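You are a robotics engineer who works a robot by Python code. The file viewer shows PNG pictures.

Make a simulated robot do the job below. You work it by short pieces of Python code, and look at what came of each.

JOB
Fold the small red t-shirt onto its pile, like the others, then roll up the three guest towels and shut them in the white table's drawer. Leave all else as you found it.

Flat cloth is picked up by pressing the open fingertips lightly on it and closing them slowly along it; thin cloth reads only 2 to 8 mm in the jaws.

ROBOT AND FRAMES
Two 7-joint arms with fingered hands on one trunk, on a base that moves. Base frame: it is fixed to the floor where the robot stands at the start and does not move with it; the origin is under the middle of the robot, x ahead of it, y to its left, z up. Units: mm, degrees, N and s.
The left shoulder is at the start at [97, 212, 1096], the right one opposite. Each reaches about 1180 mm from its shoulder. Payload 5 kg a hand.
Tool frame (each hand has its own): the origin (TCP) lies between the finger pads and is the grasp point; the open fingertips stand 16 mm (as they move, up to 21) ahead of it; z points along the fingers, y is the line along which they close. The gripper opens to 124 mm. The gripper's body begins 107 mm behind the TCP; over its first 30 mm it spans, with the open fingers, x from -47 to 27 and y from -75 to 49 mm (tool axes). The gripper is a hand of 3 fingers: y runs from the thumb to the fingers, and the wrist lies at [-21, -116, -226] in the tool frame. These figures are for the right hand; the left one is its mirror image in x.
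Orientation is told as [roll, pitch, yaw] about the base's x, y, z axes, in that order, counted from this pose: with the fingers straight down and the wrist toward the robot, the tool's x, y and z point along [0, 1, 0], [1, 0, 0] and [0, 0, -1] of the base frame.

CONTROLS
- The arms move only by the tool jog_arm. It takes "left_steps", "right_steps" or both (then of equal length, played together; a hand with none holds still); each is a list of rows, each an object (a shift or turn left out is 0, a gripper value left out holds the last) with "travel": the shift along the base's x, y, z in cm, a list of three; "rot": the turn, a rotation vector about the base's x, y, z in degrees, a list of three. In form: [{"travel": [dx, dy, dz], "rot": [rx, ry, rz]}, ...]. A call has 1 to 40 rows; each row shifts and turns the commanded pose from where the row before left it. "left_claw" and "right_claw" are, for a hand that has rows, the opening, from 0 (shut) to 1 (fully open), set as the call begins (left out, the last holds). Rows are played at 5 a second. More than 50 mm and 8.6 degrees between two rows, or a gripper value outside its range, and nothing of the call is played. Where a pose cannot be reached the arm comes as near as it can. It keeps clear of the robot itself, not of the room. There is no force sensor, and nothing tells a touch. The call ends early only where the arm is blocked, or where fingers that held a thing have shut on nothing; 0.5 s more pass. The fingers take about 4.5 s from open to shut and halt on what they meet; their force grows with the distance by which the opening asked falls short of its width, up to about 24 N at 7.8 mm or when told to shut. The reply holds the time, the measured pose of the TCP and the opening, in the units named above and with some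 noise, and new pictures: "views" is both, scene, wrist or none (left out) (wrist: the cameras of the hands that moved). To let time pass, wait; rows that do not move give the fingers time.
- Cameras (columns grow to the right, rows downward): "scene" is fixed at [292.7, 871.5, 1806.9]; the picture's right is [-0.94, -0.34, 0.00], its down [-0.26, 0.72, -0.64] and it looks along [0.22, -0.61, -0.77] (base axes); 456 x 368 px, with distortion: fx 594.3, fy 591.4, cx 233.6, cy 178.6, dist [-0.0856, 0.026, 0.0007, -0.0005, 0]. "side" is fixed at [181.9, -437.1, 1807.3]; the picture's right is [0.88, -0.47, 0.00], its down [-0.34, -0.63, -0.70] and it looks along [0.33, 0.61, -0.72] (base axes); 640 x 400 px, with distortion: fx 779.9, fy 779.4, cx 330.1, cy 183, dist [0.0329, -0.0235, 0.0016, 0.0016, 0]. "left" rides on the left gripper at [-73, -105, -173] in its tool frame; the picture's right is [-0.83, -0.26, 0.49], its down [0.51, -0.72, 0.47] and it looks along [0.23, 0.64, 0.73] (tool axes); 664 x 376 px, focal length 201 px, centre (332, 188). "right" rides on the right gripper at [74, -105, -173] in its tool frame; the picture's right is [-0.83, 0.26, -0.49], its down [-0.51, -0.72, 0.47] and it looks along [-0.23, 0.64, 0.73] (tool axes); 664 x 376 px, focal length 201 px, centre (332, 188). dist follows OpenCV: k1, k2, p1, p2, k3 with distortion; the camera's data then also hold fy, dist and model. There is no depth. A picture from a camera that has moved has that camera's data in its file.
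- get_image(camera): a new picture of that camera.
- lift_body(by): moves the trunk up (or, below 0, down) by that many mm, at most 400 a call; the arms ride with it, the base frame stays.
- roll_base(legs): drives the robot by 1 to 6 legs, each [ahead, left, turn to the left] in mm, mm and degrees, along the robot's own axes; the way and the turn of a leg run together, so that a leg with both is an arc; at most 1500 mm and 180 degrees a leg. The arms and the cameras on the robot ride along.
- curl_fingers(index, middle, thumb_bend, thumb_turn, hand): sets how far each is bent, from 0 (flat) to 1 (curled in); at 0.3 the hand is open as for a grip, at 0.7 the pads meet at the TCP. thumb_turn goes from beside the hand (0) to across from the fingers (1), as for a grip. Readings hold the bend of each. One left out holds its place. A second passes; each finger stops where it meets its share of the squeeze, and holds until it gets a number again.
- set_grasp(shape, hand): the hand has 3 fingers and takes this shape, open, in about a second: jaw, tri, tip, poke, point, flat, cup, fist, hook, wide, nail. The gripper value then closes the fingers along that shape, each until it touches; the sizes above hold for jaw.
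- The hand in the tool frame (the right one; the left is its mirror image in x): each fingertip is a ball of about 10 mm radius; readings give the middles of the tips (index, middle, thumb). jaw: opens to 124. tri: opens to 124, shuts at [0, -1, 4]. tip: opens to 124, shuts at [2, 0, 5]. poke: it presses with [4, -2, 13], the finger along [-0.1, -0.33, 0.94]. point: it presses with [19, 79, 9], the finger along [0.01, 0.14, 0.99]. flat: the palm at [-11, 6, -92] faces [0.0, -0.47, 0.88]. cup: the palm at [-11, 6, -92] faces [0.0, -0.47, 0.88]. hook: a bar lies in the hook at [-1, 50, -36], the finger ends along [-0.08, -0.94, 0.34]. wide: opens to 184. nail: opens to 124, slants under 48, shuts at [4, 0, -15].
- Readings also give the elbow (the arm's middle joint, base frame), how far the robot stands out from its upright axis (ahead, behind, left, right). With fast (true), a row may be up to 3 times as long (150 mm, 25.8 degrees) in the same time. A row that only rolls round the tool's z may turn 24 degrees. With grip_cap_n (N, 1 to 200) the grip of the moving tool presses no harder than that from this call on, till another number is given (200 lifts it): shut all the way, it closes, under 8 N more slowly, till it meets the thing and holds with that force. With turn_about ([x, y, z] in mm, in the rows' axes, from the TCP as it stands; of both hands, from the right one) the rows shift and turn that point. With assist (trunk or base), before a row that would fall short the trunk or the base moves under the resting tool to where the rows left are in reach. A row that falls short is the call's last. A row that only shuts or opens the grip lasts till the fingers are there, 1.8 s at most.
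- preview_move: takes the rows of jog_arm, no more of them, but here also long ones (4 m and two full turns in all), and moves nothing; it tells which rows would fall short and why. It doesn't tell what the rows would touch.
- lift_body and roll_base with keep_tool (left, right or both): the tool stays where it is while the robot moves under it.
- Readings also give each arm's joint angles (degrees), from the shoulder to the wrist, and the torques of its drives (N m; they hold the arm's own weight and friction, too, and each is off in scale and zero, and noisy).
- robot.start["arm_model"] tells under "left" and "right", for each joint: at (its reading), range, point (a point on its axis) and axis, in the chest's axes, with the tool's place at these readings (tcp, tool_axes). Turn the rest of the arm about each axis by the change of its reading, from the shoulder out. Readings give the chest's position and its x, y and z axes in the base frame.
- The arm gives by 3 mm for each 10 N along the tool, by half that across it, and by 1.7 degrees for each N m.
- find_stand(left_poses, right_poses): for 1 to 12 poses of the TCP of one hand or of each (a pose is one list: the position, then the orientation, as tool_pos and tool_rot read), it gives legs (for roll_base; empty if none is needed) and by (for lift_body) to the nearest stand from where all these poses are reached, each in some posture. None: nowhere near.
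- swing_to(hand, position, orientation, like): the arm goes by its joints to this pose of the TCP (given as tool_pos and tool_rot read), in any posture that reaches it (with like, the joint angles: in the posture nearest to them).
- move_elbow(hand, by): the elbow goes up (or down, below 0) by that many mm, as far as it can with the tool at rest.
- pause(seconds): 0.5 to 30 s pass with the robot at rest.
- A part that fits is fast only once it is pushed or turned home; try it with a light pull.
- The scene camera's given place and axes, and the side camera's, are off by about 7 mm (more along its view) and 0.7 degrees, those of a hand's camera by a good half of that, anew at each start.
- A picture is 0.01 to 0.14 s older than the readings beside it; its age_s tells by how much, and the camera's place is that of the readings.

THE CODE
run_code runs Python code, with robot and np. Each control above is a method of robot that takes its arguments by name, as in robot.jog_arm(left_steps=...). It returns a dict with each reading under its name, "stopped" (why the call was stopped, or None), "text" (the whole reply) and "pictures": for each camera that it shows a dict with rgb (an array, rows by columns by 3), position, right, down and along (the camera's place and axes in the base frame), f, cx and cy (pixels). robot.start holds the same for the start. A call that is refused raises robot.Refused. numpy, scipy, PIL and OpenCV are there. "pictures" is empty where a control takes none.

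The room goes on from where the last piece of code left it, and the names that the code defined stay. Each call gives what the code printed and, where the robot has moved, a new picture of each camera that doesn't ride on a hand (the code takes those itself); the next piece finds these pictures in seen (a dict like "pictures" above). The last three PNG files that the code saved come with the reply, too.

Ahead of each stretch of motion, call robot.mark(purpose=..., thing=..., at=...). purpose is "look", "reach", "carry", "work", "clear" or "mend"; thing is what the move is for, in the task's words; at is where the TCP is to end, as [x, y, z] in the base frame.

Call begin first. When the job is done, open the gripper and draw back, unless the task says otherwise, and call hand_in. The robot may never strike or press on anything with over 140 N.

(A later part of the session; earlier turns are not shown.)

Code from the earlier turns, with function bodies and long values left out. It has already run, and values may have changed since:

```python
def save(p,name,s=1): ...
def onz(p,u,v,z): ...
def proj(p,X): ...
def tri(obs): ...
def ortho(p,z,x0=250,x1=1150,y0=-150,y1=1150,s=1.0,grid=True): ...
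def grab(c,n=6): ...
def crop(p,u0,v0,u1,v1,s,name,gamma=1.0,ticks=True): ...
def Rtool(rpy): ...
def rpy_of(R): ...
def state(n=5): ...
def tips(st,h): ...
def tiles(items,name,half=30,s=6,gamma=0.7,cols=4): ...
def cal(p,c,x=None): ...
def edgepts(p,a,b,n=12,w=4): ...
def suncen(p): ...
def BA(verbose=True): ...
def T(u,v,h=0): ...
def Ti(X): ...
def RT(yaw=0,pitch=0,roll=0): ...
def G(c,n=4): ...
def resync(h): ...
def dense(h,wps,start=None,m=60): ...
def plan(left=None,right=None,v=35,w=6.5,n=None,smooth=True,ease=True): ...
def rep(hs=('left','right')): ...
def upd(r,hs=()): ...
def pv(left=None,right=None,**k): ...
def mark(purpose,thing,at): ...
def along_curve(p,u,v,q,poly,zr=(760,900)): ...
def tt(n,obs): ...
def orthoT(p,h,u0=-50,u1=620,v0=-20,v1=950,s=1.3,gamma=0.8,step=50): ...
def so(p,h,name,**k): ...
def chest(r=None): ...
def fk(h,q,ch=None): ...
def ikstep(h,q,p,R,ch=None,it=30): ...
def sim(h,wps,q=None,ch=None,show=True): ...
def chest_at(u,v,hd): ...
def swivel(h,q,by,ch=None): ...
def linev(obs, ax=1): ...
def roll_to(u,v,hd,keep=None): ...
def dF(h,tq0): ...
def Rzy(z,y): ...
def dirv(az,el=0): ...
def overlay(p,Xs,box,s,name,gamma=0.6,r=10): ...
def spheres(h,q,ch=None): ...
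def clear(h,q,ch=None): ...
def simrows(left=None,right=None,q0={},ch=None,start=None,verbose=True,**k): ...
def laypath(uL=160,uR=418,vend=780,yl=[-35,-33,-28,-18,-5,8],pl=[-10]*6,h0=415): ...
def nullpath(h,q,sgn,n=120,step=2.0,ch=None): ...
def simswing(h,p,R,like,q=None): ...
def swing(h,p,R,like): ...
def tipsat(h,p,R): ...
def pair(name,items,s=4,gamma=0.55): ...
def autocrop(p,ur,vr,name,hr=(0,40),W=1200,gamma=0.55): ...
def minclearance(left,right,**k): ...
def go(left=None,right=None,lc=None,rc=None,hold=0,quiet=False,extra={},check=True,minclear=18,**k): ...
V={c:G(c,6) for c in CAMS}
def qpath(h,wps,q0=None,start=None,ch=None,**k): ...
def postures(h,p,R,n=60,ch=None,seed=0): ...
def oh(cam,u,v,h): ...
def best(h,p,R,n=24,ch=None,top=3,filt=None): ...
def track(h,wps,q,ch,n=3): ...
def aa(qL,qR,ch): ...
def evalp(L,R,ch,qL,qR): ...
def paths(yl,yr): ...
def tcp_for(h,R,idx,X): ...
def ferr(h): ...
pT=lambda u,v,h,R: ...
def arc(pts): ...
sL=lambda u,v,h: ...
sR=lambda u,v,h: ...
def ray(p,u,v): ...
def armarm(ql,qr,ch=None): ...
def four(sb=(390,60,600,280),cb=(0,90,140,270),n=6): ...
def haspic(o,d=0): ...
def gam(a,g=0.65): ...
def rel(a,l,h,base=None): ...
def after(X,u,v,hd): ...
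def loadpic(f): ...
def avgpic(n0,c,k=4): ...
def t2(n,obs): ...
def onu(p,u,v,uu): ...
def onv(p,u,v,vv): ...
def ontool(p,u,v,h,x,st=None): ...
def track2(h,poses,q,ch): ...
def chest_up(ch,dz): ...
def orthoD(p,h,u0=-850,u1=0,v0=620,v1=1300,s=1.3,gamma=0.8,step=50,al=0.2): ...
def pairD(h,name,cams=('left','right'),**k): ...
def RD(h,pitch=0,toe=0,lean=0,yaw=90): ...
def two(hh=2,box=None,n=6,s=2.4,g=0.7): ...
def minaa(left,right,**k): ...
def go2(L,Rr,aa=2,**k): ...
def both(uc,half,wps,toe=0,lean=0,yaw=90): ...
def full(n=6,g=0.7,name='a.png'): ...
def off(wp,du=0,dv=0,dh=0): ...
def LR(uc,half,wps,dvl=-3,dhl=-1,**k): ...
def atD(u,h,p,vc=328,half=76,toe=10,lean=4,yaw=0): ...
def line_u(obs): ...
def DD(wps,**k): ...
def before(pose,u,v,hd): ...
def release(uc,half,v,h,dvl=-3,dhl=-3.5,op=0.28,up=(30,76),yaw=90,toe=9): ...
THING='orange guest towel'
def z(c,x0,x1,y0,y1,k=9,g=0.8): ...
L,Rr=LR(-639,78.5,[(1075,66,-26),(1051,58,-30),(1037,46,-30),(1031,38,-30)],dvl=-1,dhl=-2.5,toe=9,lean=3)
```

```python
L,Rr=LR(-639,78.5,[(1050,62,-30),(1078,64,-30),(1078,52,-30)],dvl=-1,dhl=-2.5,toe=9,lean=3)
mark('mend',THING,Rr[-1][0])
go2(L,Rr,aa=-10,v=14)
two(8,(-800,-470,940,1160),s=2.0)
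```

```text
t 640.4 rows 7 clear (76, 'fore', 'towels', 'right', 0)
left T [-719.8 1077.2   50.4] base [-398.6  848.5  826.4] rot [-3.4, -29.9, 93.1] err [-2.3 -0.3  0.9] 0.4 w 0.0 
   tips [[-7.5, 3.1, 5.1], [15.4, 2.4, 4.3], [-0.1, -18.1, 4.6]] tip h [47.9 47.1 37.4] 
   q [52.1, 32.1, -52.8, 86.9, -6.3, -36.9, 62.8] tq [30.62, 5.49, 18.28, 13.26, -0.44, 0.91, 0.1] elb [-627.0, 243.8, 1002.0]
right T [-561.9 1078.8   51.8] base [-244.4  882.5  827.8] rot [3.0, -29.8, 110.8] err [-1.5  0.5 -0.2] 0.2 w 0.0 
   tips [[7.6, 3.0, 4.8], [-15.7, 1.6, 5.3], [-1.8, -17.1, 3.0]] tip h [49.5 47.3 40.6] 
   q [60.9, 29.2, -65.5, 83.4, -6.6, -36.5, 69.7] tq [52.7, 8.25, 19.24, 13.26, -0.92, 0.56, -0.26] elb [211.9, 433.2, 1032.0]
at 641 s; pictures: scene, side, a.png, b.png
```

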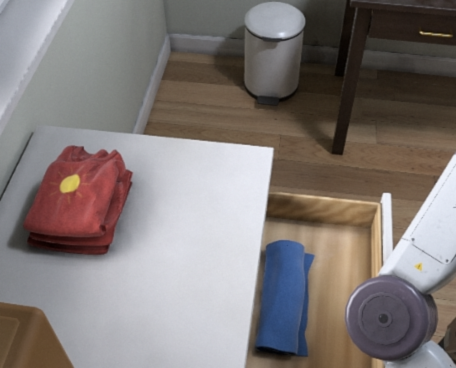

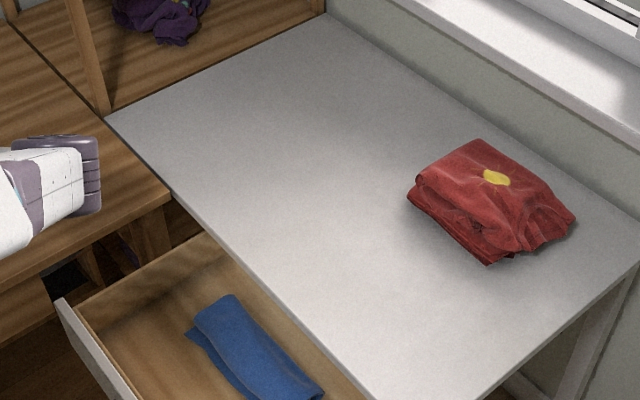

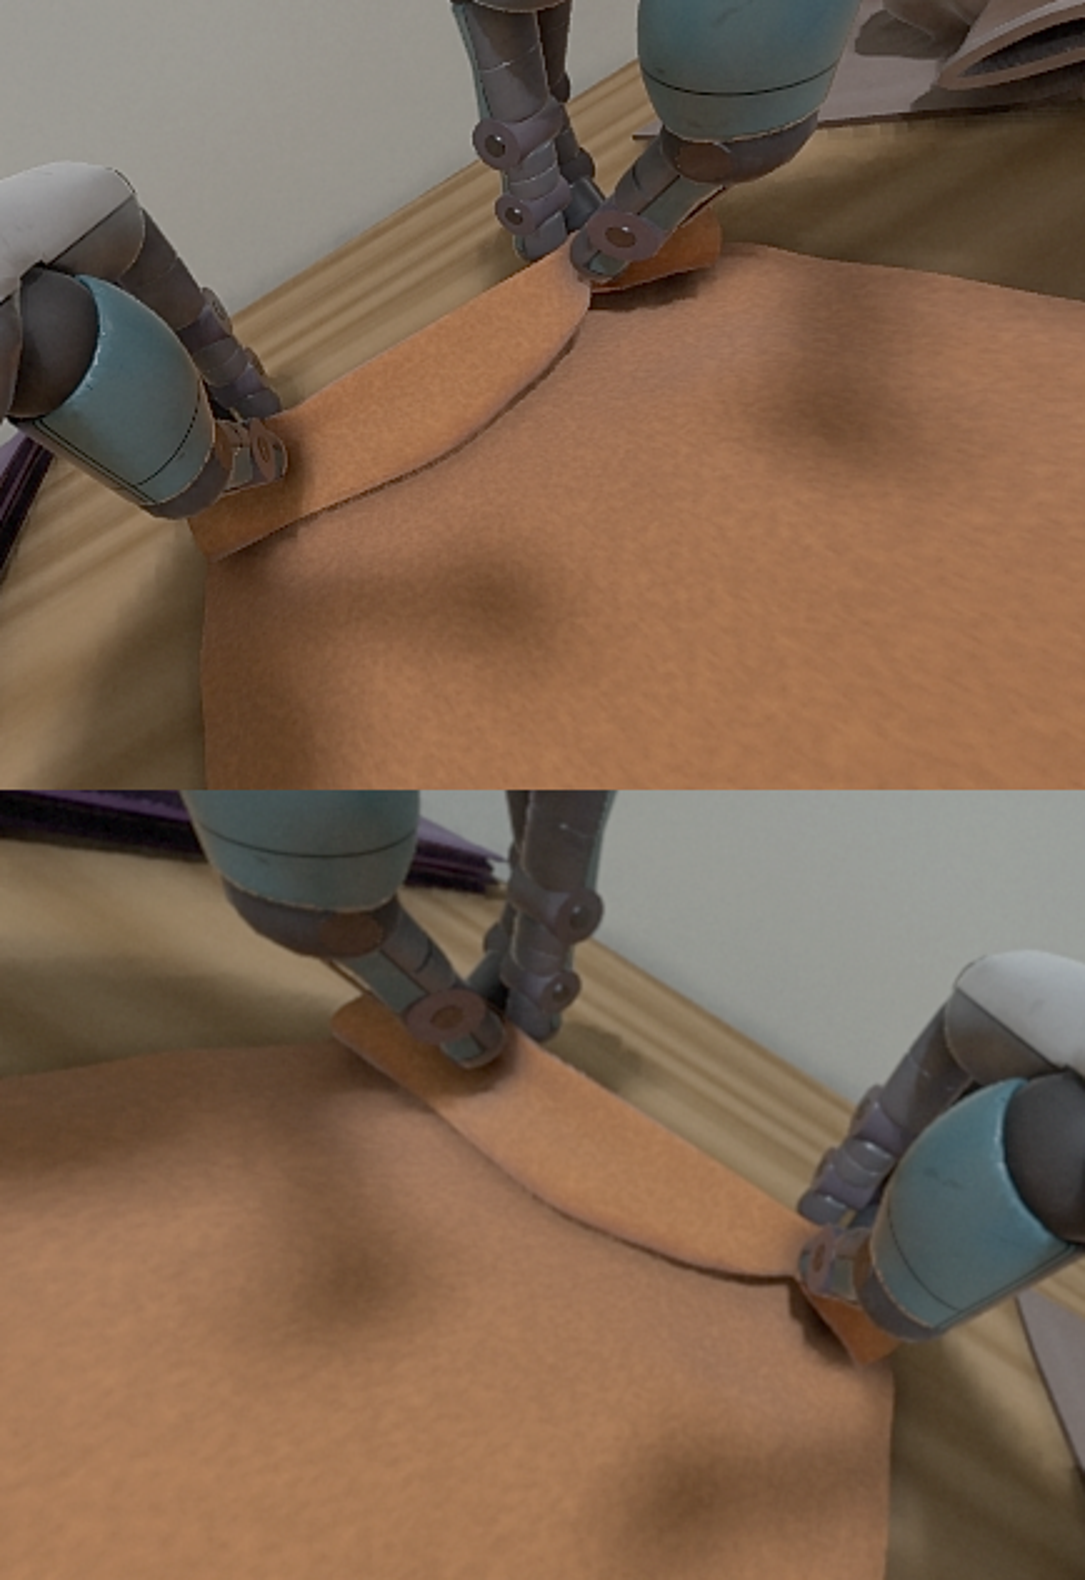

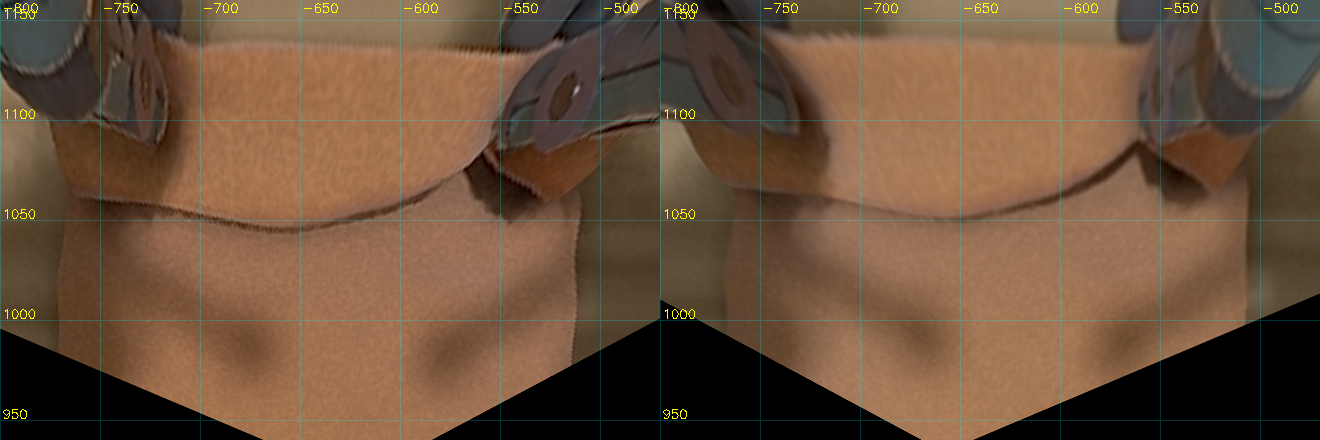

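```python
L,Rr=LR(-639,79.3,[(1073,50,-37),(1054,48.5,-38)],dvl=-1,dhl=-2.5,toe=7,lean=3.3)
mark('work',THING,T(-560,1014,39))
go2(L,Rr,aa=-10,v=9,w=5)
two(8,(-800,-470,940,1160),s=2.0)
```

```text
t 642.4 rows 6 clear (47, 'fore', 'towels', 'right', 5)
left T [-720.5 1053.2   46.2] base [-394.4  824.9  822.2] rot [-3.3, -37.9, 94.8] err [-2.2 -0.2  0.2] 0.1 w 0.0 
   tips [[-7.5, 3.1, 5.1], [15.4, 2.4, 4.3], [-0.1, -18.1, 4.6]] tip h [44.4 43.6 31.5] 
   q [42.8, 29.6, -45.2, 90.1, -24.1, -34.0, 69.7] tq [28.18, 6.14, 16.51, 15.91, -0.48, 0.57, 0.06] elb [-603.0, 197.0, 958.0]
right T [-561.6 1054.7   47.8] base [-239.1  858.9  823.8] rot [3.6, -37.9, 108.8] err [-1.9  0.3 -0.7] 0.3 w 0.0 
   tips [[7.6, 3.0, 4.8], [-15.7, 1.6, 5.3], [-1.8, -17.1, 3.0]] tip h [46.2 43.8 34.8] 
   q [52.0, 28.6, -58.6, 86.9, -25.5, -35.0, 78.5] tq [49.24, 9.62, 18.63, 15.55, -0.81, 0.23, -0.33] elb [216.0, 386.0, 987.0]
at 642 s; pictures: scene, side, a.png, b.png
```

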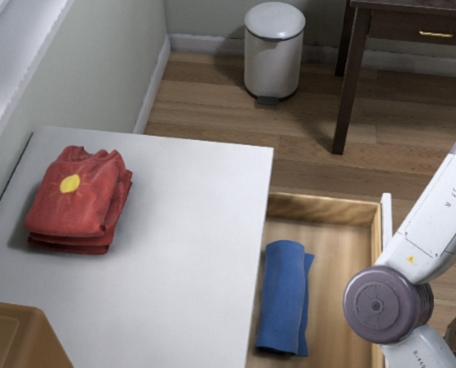

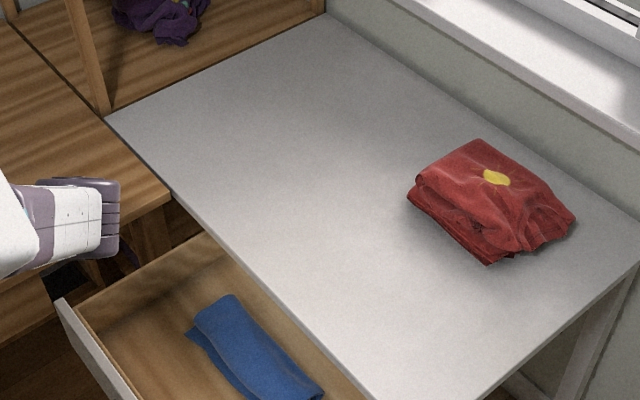

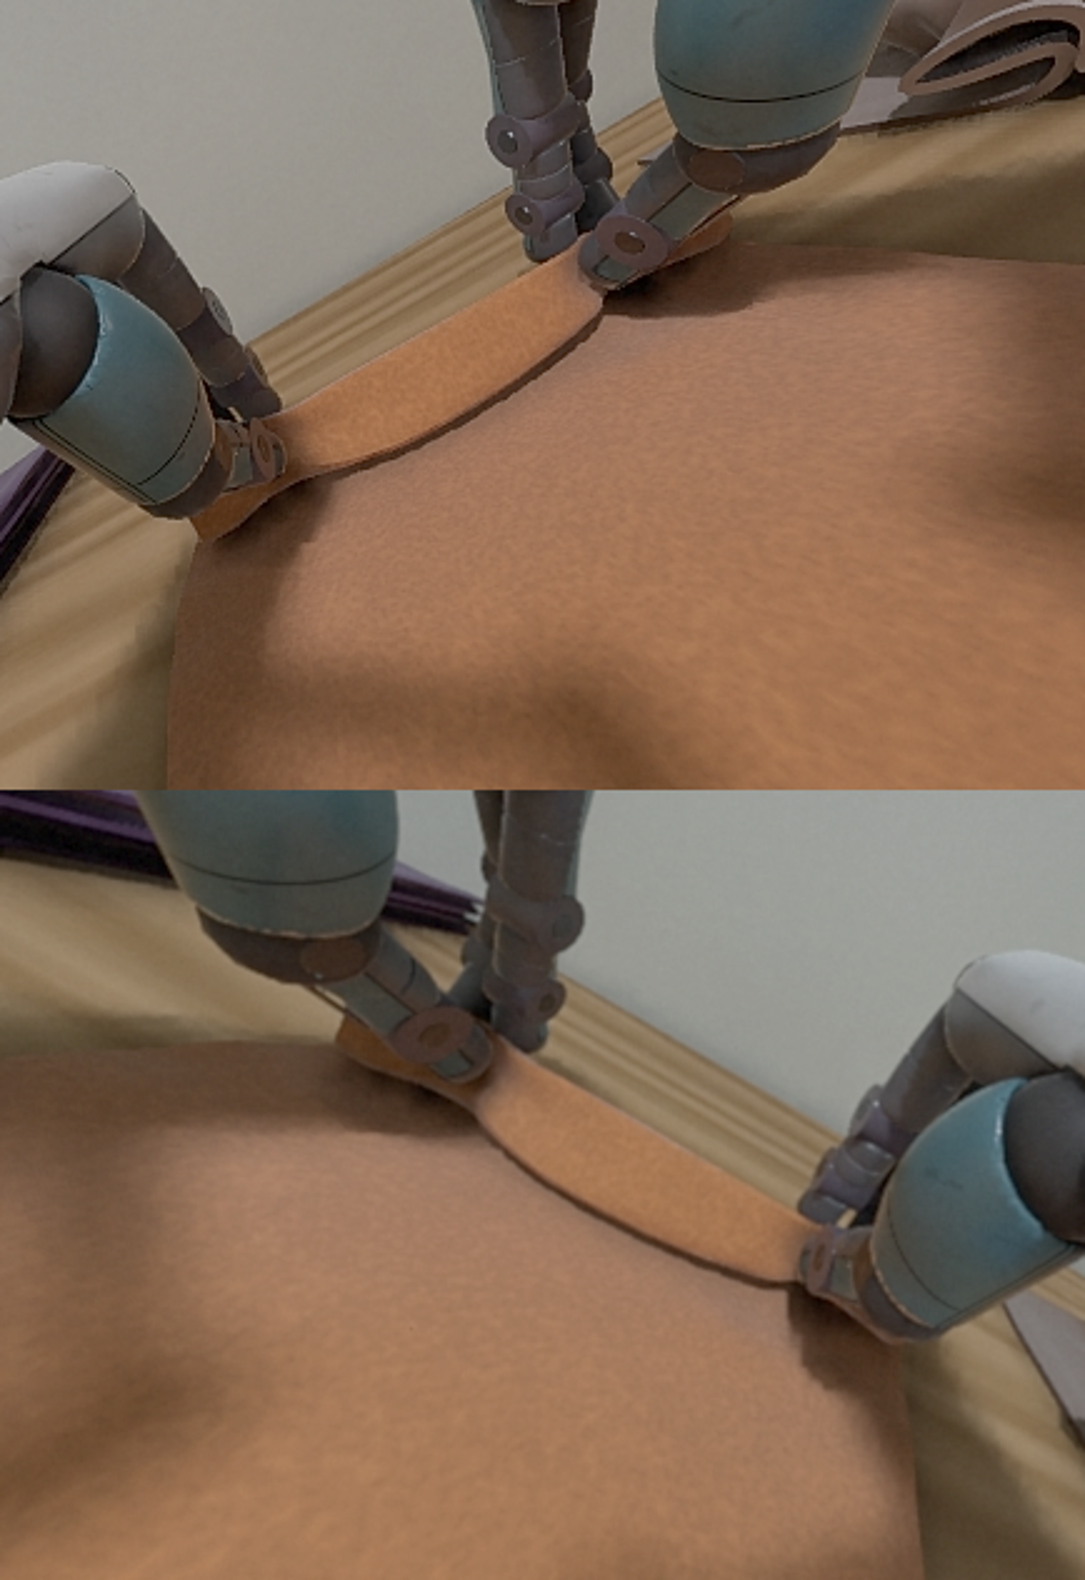

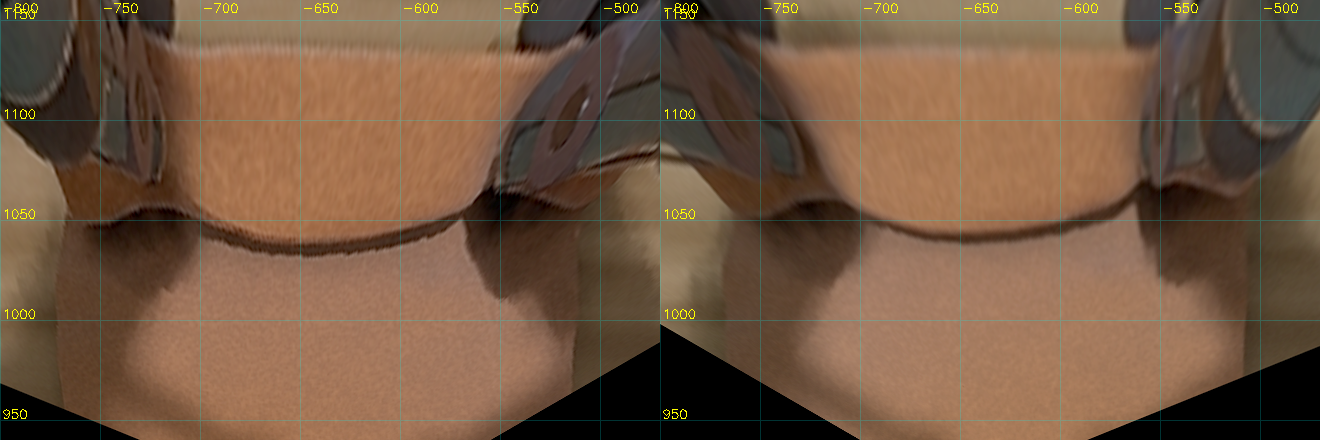

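```python
L,Rr=LR(-639,79.3,[(1036,48.5,-37),(1020,44,-35),(1009,38.5,-32)],dvl=-1,dhl=-2.3,toe=7,lean=3.3)
mark('work',THING,Rr[-1][0])
go2(L,Rr,aa=-10,v=10,w=5)
two(8,(-800,-470,920,1140),s=2.0)
```

```text
t 644.2 rows 7 clear (48, 'fore', 'towels', 'right', 0)
left T [-720.  1008.2   36.4] base [-384.6  780.9  812.4] rot [-3.6, -31.8, 95.1] err [-1.7 -0.2  0.2] 0.3 w 0.0 
   tips [[-7.5, 3.1, 5.1], [15.4, 2.4, 4.3], [-0.1, -18.1, 4.6]] tip h [34.1 33.2 23. ] 
   q [42.4, 33.3, -48.3, 96.5, -15.8, -41.0, 66.6] tq [27.2, 6.93, 17.08, 14.9, -0.52, 0.65, 0.13] elb [-627.0, 182.0, 968.1]
right T [-561.4 1009.4   38.4] base [-229.7  814.6  814.4] rot [3.2, -31.9, 108.9] err [-1.8  0.  -0.1] 0.1 w 0.0 
   tips [[7.6, 3.0, 4.8], [-15.7, 1.6, 5.3], [-1.8, -17.1, 3.0]] tip h [36.3 34.  26.7] 
   q [51.8, 31.9, -61.2, 93.6, -16.2, -41.4, 73.1] tq [46.13, 11.55, 17.64, 14.81, -0.72, 0.32, -0.25] elb [241.0, 380.1, 995.0]
at 644 s; pictures: scene, side, a.png, b.png
```

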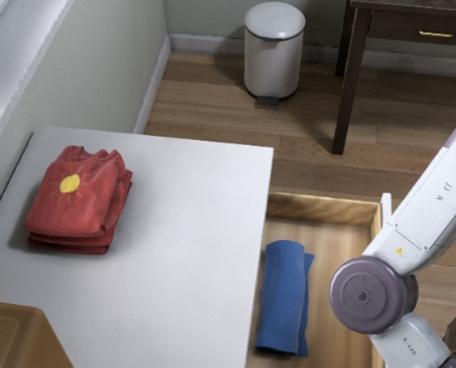

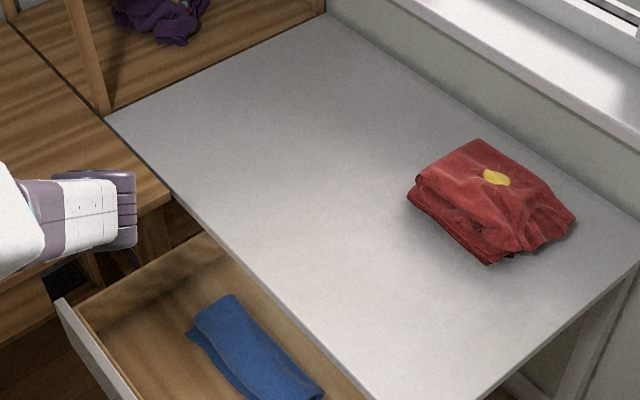

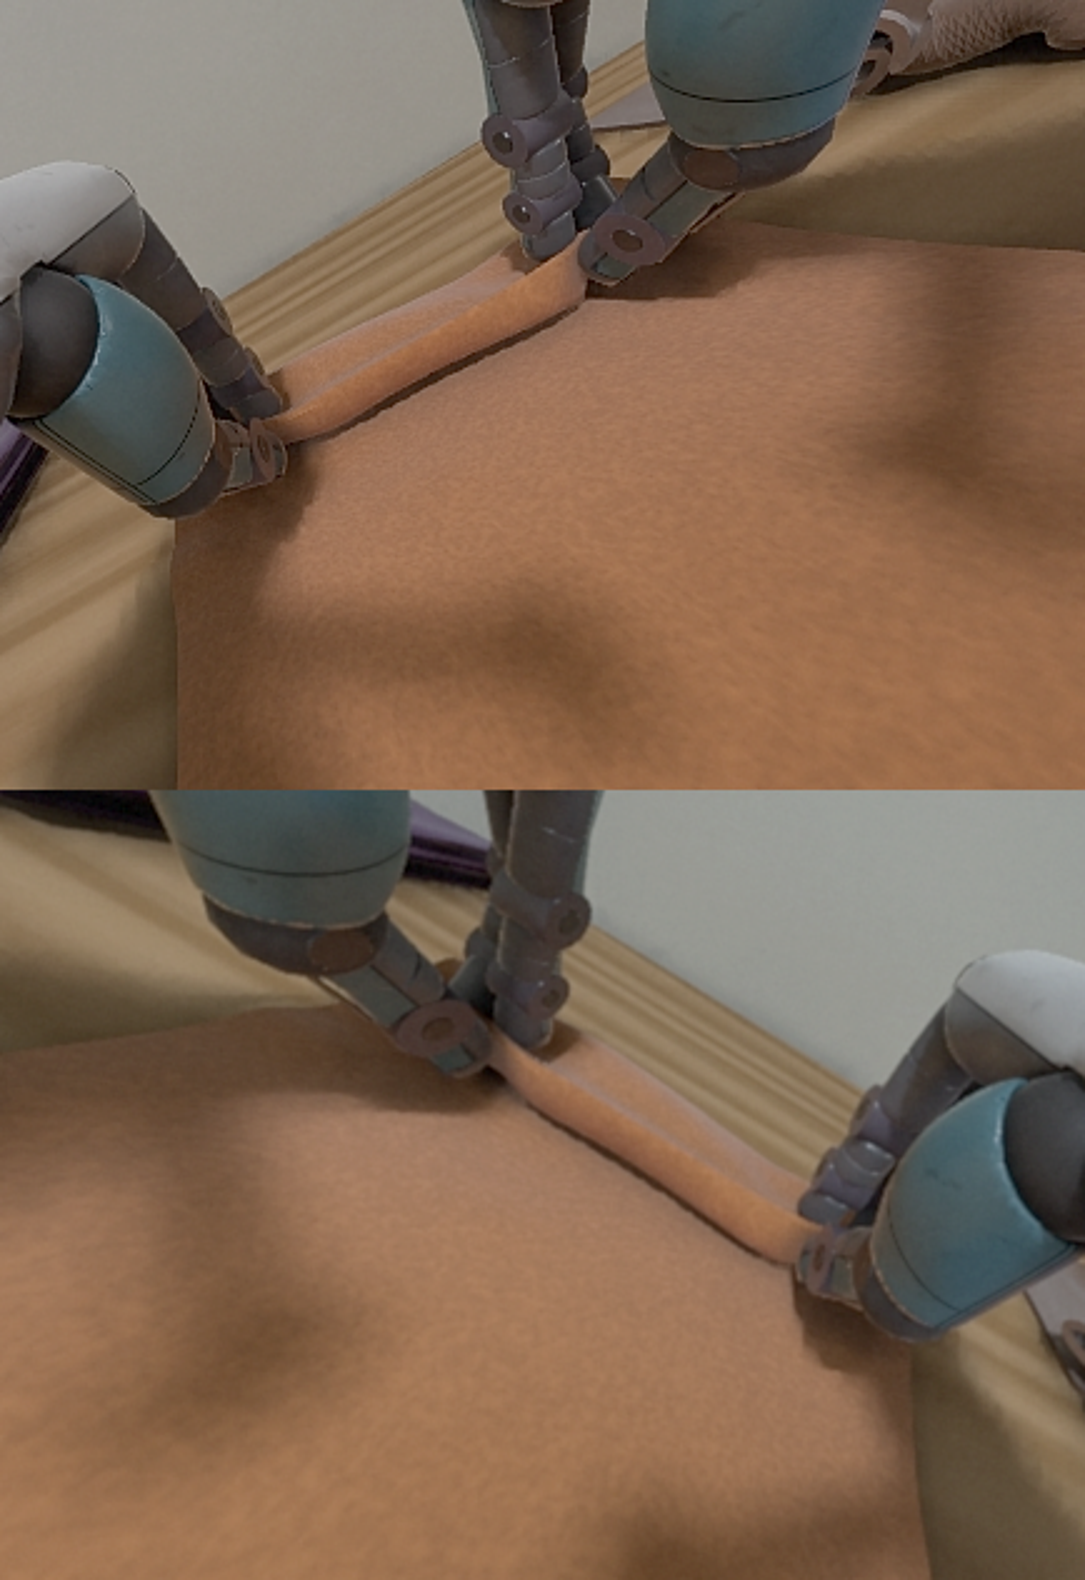

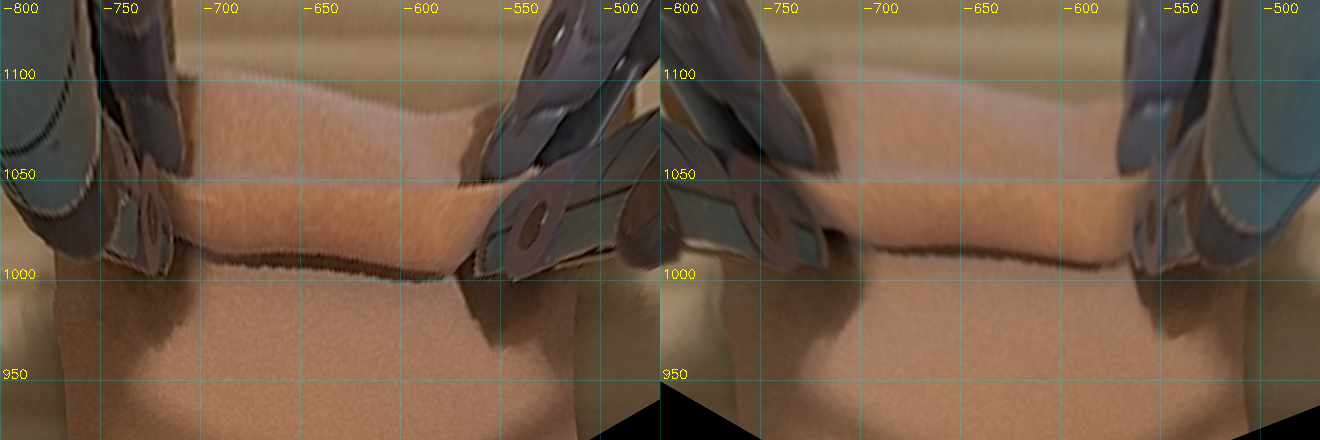

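```python
def bodyref():
    # slanted side edges + wood grain give no length cue; keep pictures for comparison
    return {c:V[c] for c in ['left','right']}
B0=bodyref()
L,Rr=LR(-639,79.3,[(1034,38,-32)],dvl=-1,dhl=-2.3,toe=7,lean=3.3)
mark('work',THING,Rr[-1][0])
go2(L,Rr,aa=-10,n=4)
two(8,(-800,-470,920,1160),s=2.0)
```

```text
t 645.5 rows 4 clear (59, 'fore', 'towels', 'right', 0)
left T [-720.5 1032.6   36.8] base [-390.1  804.7  812.8] rot [-3.7, -31.8, 95.1] err [-2.  -0.8  1.1] 0.4 w 0.0 
   tips [[-7.5, 3.1, 5.1], [15.4, 2.4, 4.3], [-0.1, -18.1, 4.6]] tip h [34.5 33.6 23.4] 
   q [44.7, 32.1, -48.7, 92.8, -14.5, -39.3, 65.9] tq [27.9, 6.28, 18.03, 14.09, -0.7, 0.66, 0.11] elb [-622.0, 200.0, 971.9]
right T [-561.2 1033.9   38.2] base [-234.5  838.7  814.2] rot [3.2, -31.8, 108.9] err [-1.5 -0.4  0.2] 0.2 w 0.0 
   tips [[7.6, 3.0, 4.8], [-15.7, 1.6, 5.3], [-1.8, -17.1, 3.0]] tip h [36.1 33.8 26.6] 
   q [54.1, 30.5, -62.0, 89.7, -15.1, -39.6, 73.2] tq [46.65, 8.69, 18.84, 13.5, -0.77, 0.37, -0.3] elb [229.0, 395.0, 1001.1]
at 646 s; pictures: scene, side, a.png, b.png
```

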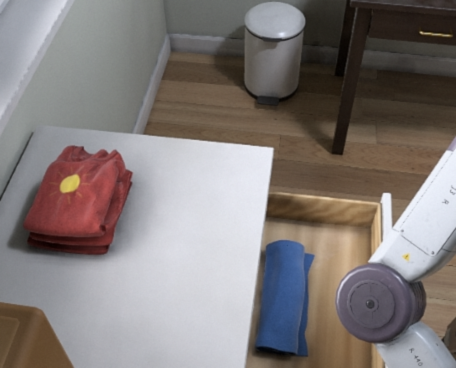

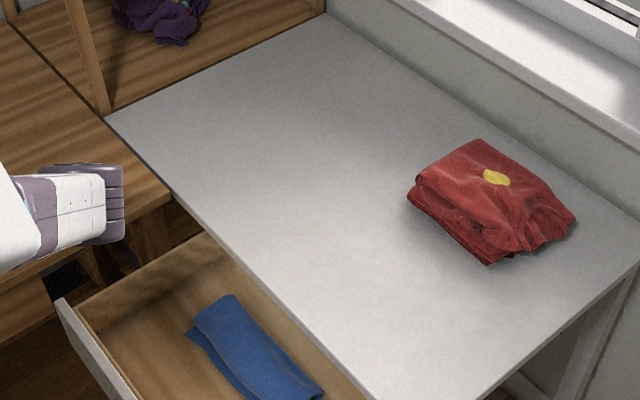

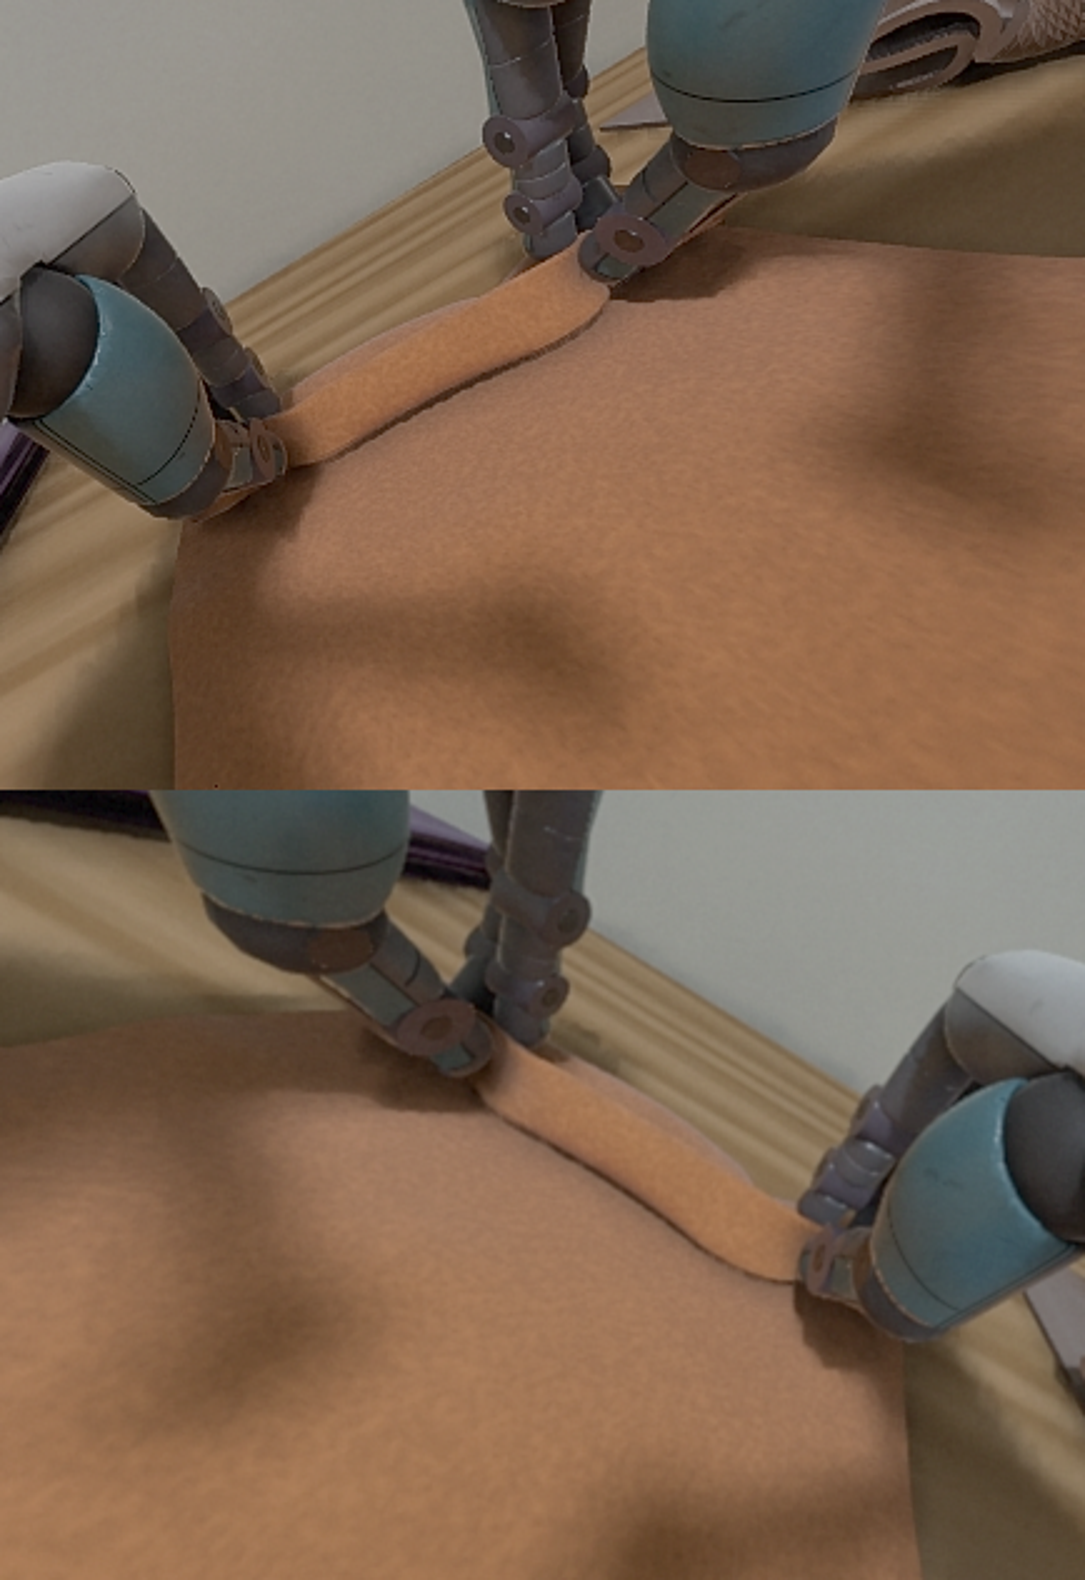

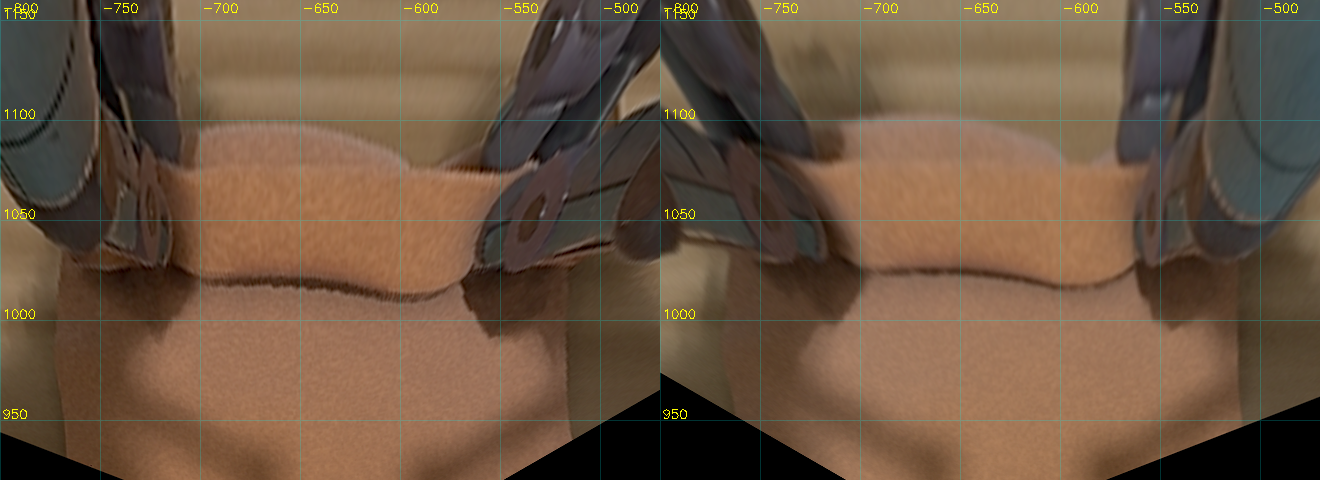

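```python
L,Rr=LR(-639,79.3,[(1062,56,-36),(1088,57,-38),(1106,49,-38)],dvl=-1,dhl=-2.3,toe=7,lean=3.3)
mark('mend',THING,Rr[-1][0])
go2(L,Rr,aa=-10,v=14)
two(8,(-800,-470,960,1200),s=2.0)
```

```text
t 647.7 rows 8 clear (51, 'fore', 'towels', 'right', 7)
left T [-721.  1104.9   47.1] base [-405.5  875.4  823.1] rot [-3.2, -38.0, 94.8] err [-2.7 -0.6  0.4] 0.1 w 0.0 
   tips [[-7.5, 3.1, 5.1], [15.4, 2.4, 4.3], [-0.1, -18.1, 4.6]] tip h [45.3 44.5 32.3] 
   q [47.7, 26.8, -45.7, 81.7, -22.8, -30.2, 69.1] tq [30.58, 4.97, 17.15, 15.97, -0.49, 0.57, 0.19] elb [-588.1, 236.1, 969.1]
right T [-562.3 1106.8   48.9] base [-250.5  909.8  824.9] rot [3.3, -37.9, 109.0] err [-2.7  0.3 -0.1] 0.2 w 0.0 
   tips [[7.6, 3.0, 4.8], [-15.7, 1.6, 5.3], [-1.8, -17.1, 3.0]] tip h [47.3 45.  36. ] 
   q [55.8, 24.7, -58.1, 77.9, -24.1, -30.6, 77.3] tq [52.83, 7.19, 18.02, 16.16, -0.86, 0.36, -0.22] elb [181.9, 411.1, 995.9]
at 648 s; pictures: scene, side, a.png, b.png
```

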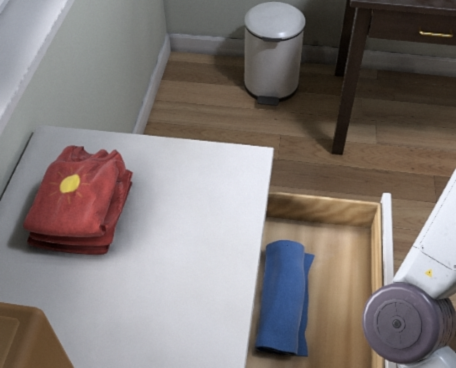

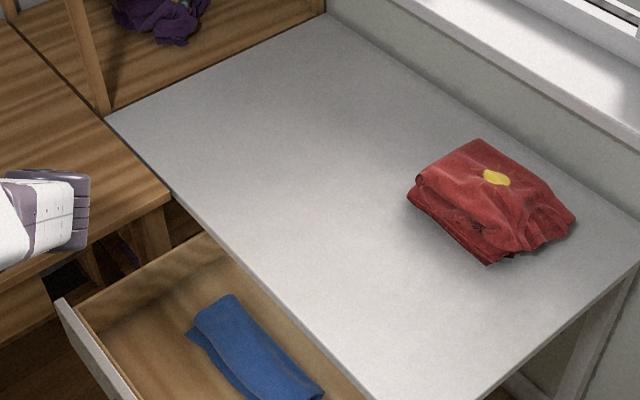

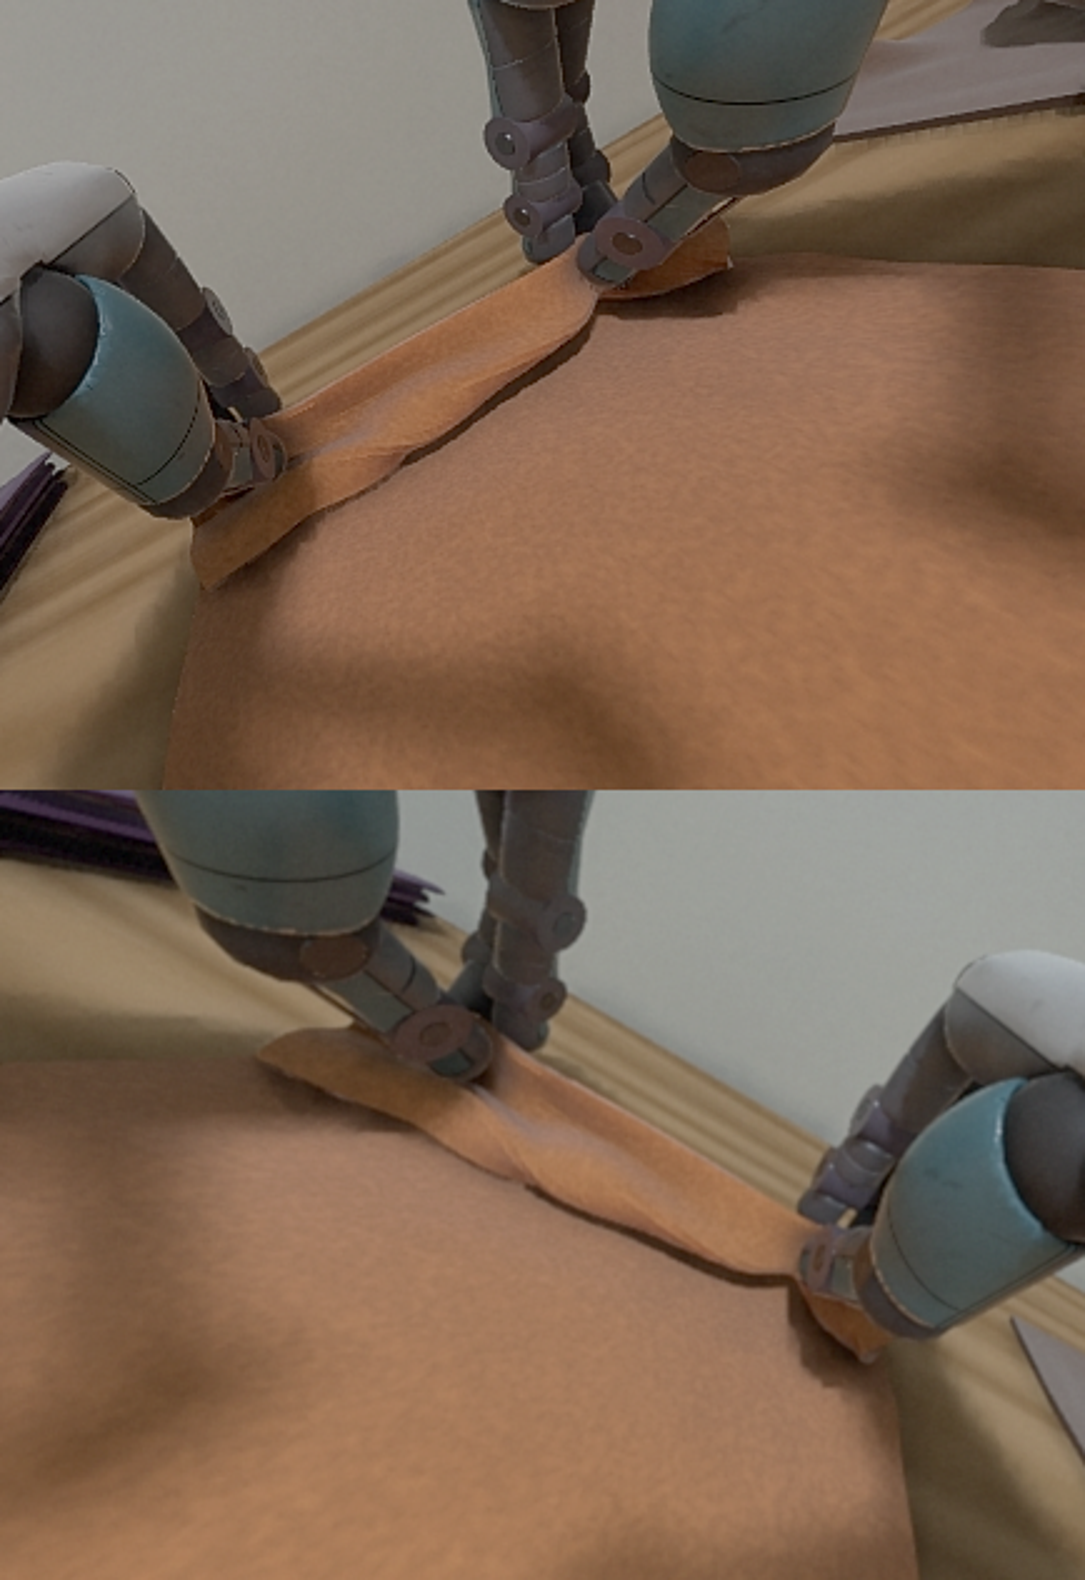

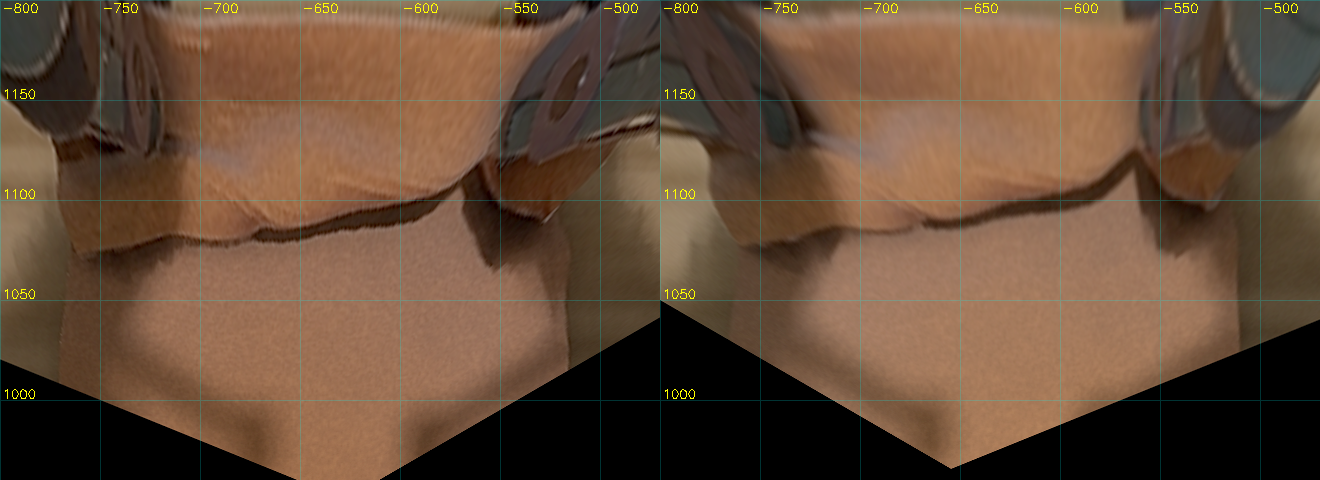

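```python
L,Rr=LR(-639,79.3,[(1086,50,-38),(1067,48,-38),(1050,43.5,-36),(1037,38.5,-33)],dvl=-1,dhl=-2.3,toe=7,lean=3.3)
mark('work',THING,Rr[-1][0])
go2(L,Rr,aa=-10,v=11)
two(8,(-800,-470,940,1180),s=2.0)
```

```text
t 649.9 rows 8 clear (48, 'fore', 'towels', 'right', 3)
left T [-720.5 1035.8   35.8] base [-390.8  807.8  811.8] rot [-3.4, -32.9, 94.8] err [-2.1 -0.7 -0.4] 0.2 w 0.0 
   tips [[-7.5, 3.1, 5.1], [15.4, 2.4, 4.3], [-0.1, -18.1, 4.6]] tip h [33.6 32.7 22.1] 
   q [44.1, 31.7, -48.2, 92.1, -16.5, -37.9, 66.6] tq [27.11, 5.42, 16.82, 15.75, -0.79, 0.69, 0.14] elb [-618.0, 199.0, 969.8]
right T [-562.1 1036.8   37.7] base [-236.   841.3  813.7] rot [3.4, -32.9, 108.8] err [-2.3 -0.7 -0.8] 0.1 w 0.0 
   tips [[7.6, 3.0, 4.8], [-15.7, 1.6, 5.3], [-1.8, -17.1, 3.0]] tip h [35.7 33.3 25.8] 
   q [53.2, 29.9, -61.0, 89.0, -17.2, -38.7, 74.0] tq [47.69, 8.72, 17.48, 15.52, -0.98, 0.47, -0.19] elb [225.0, 391.2, 997.2]
at 650 s; pictures: scene, side, a.png, b.png
```

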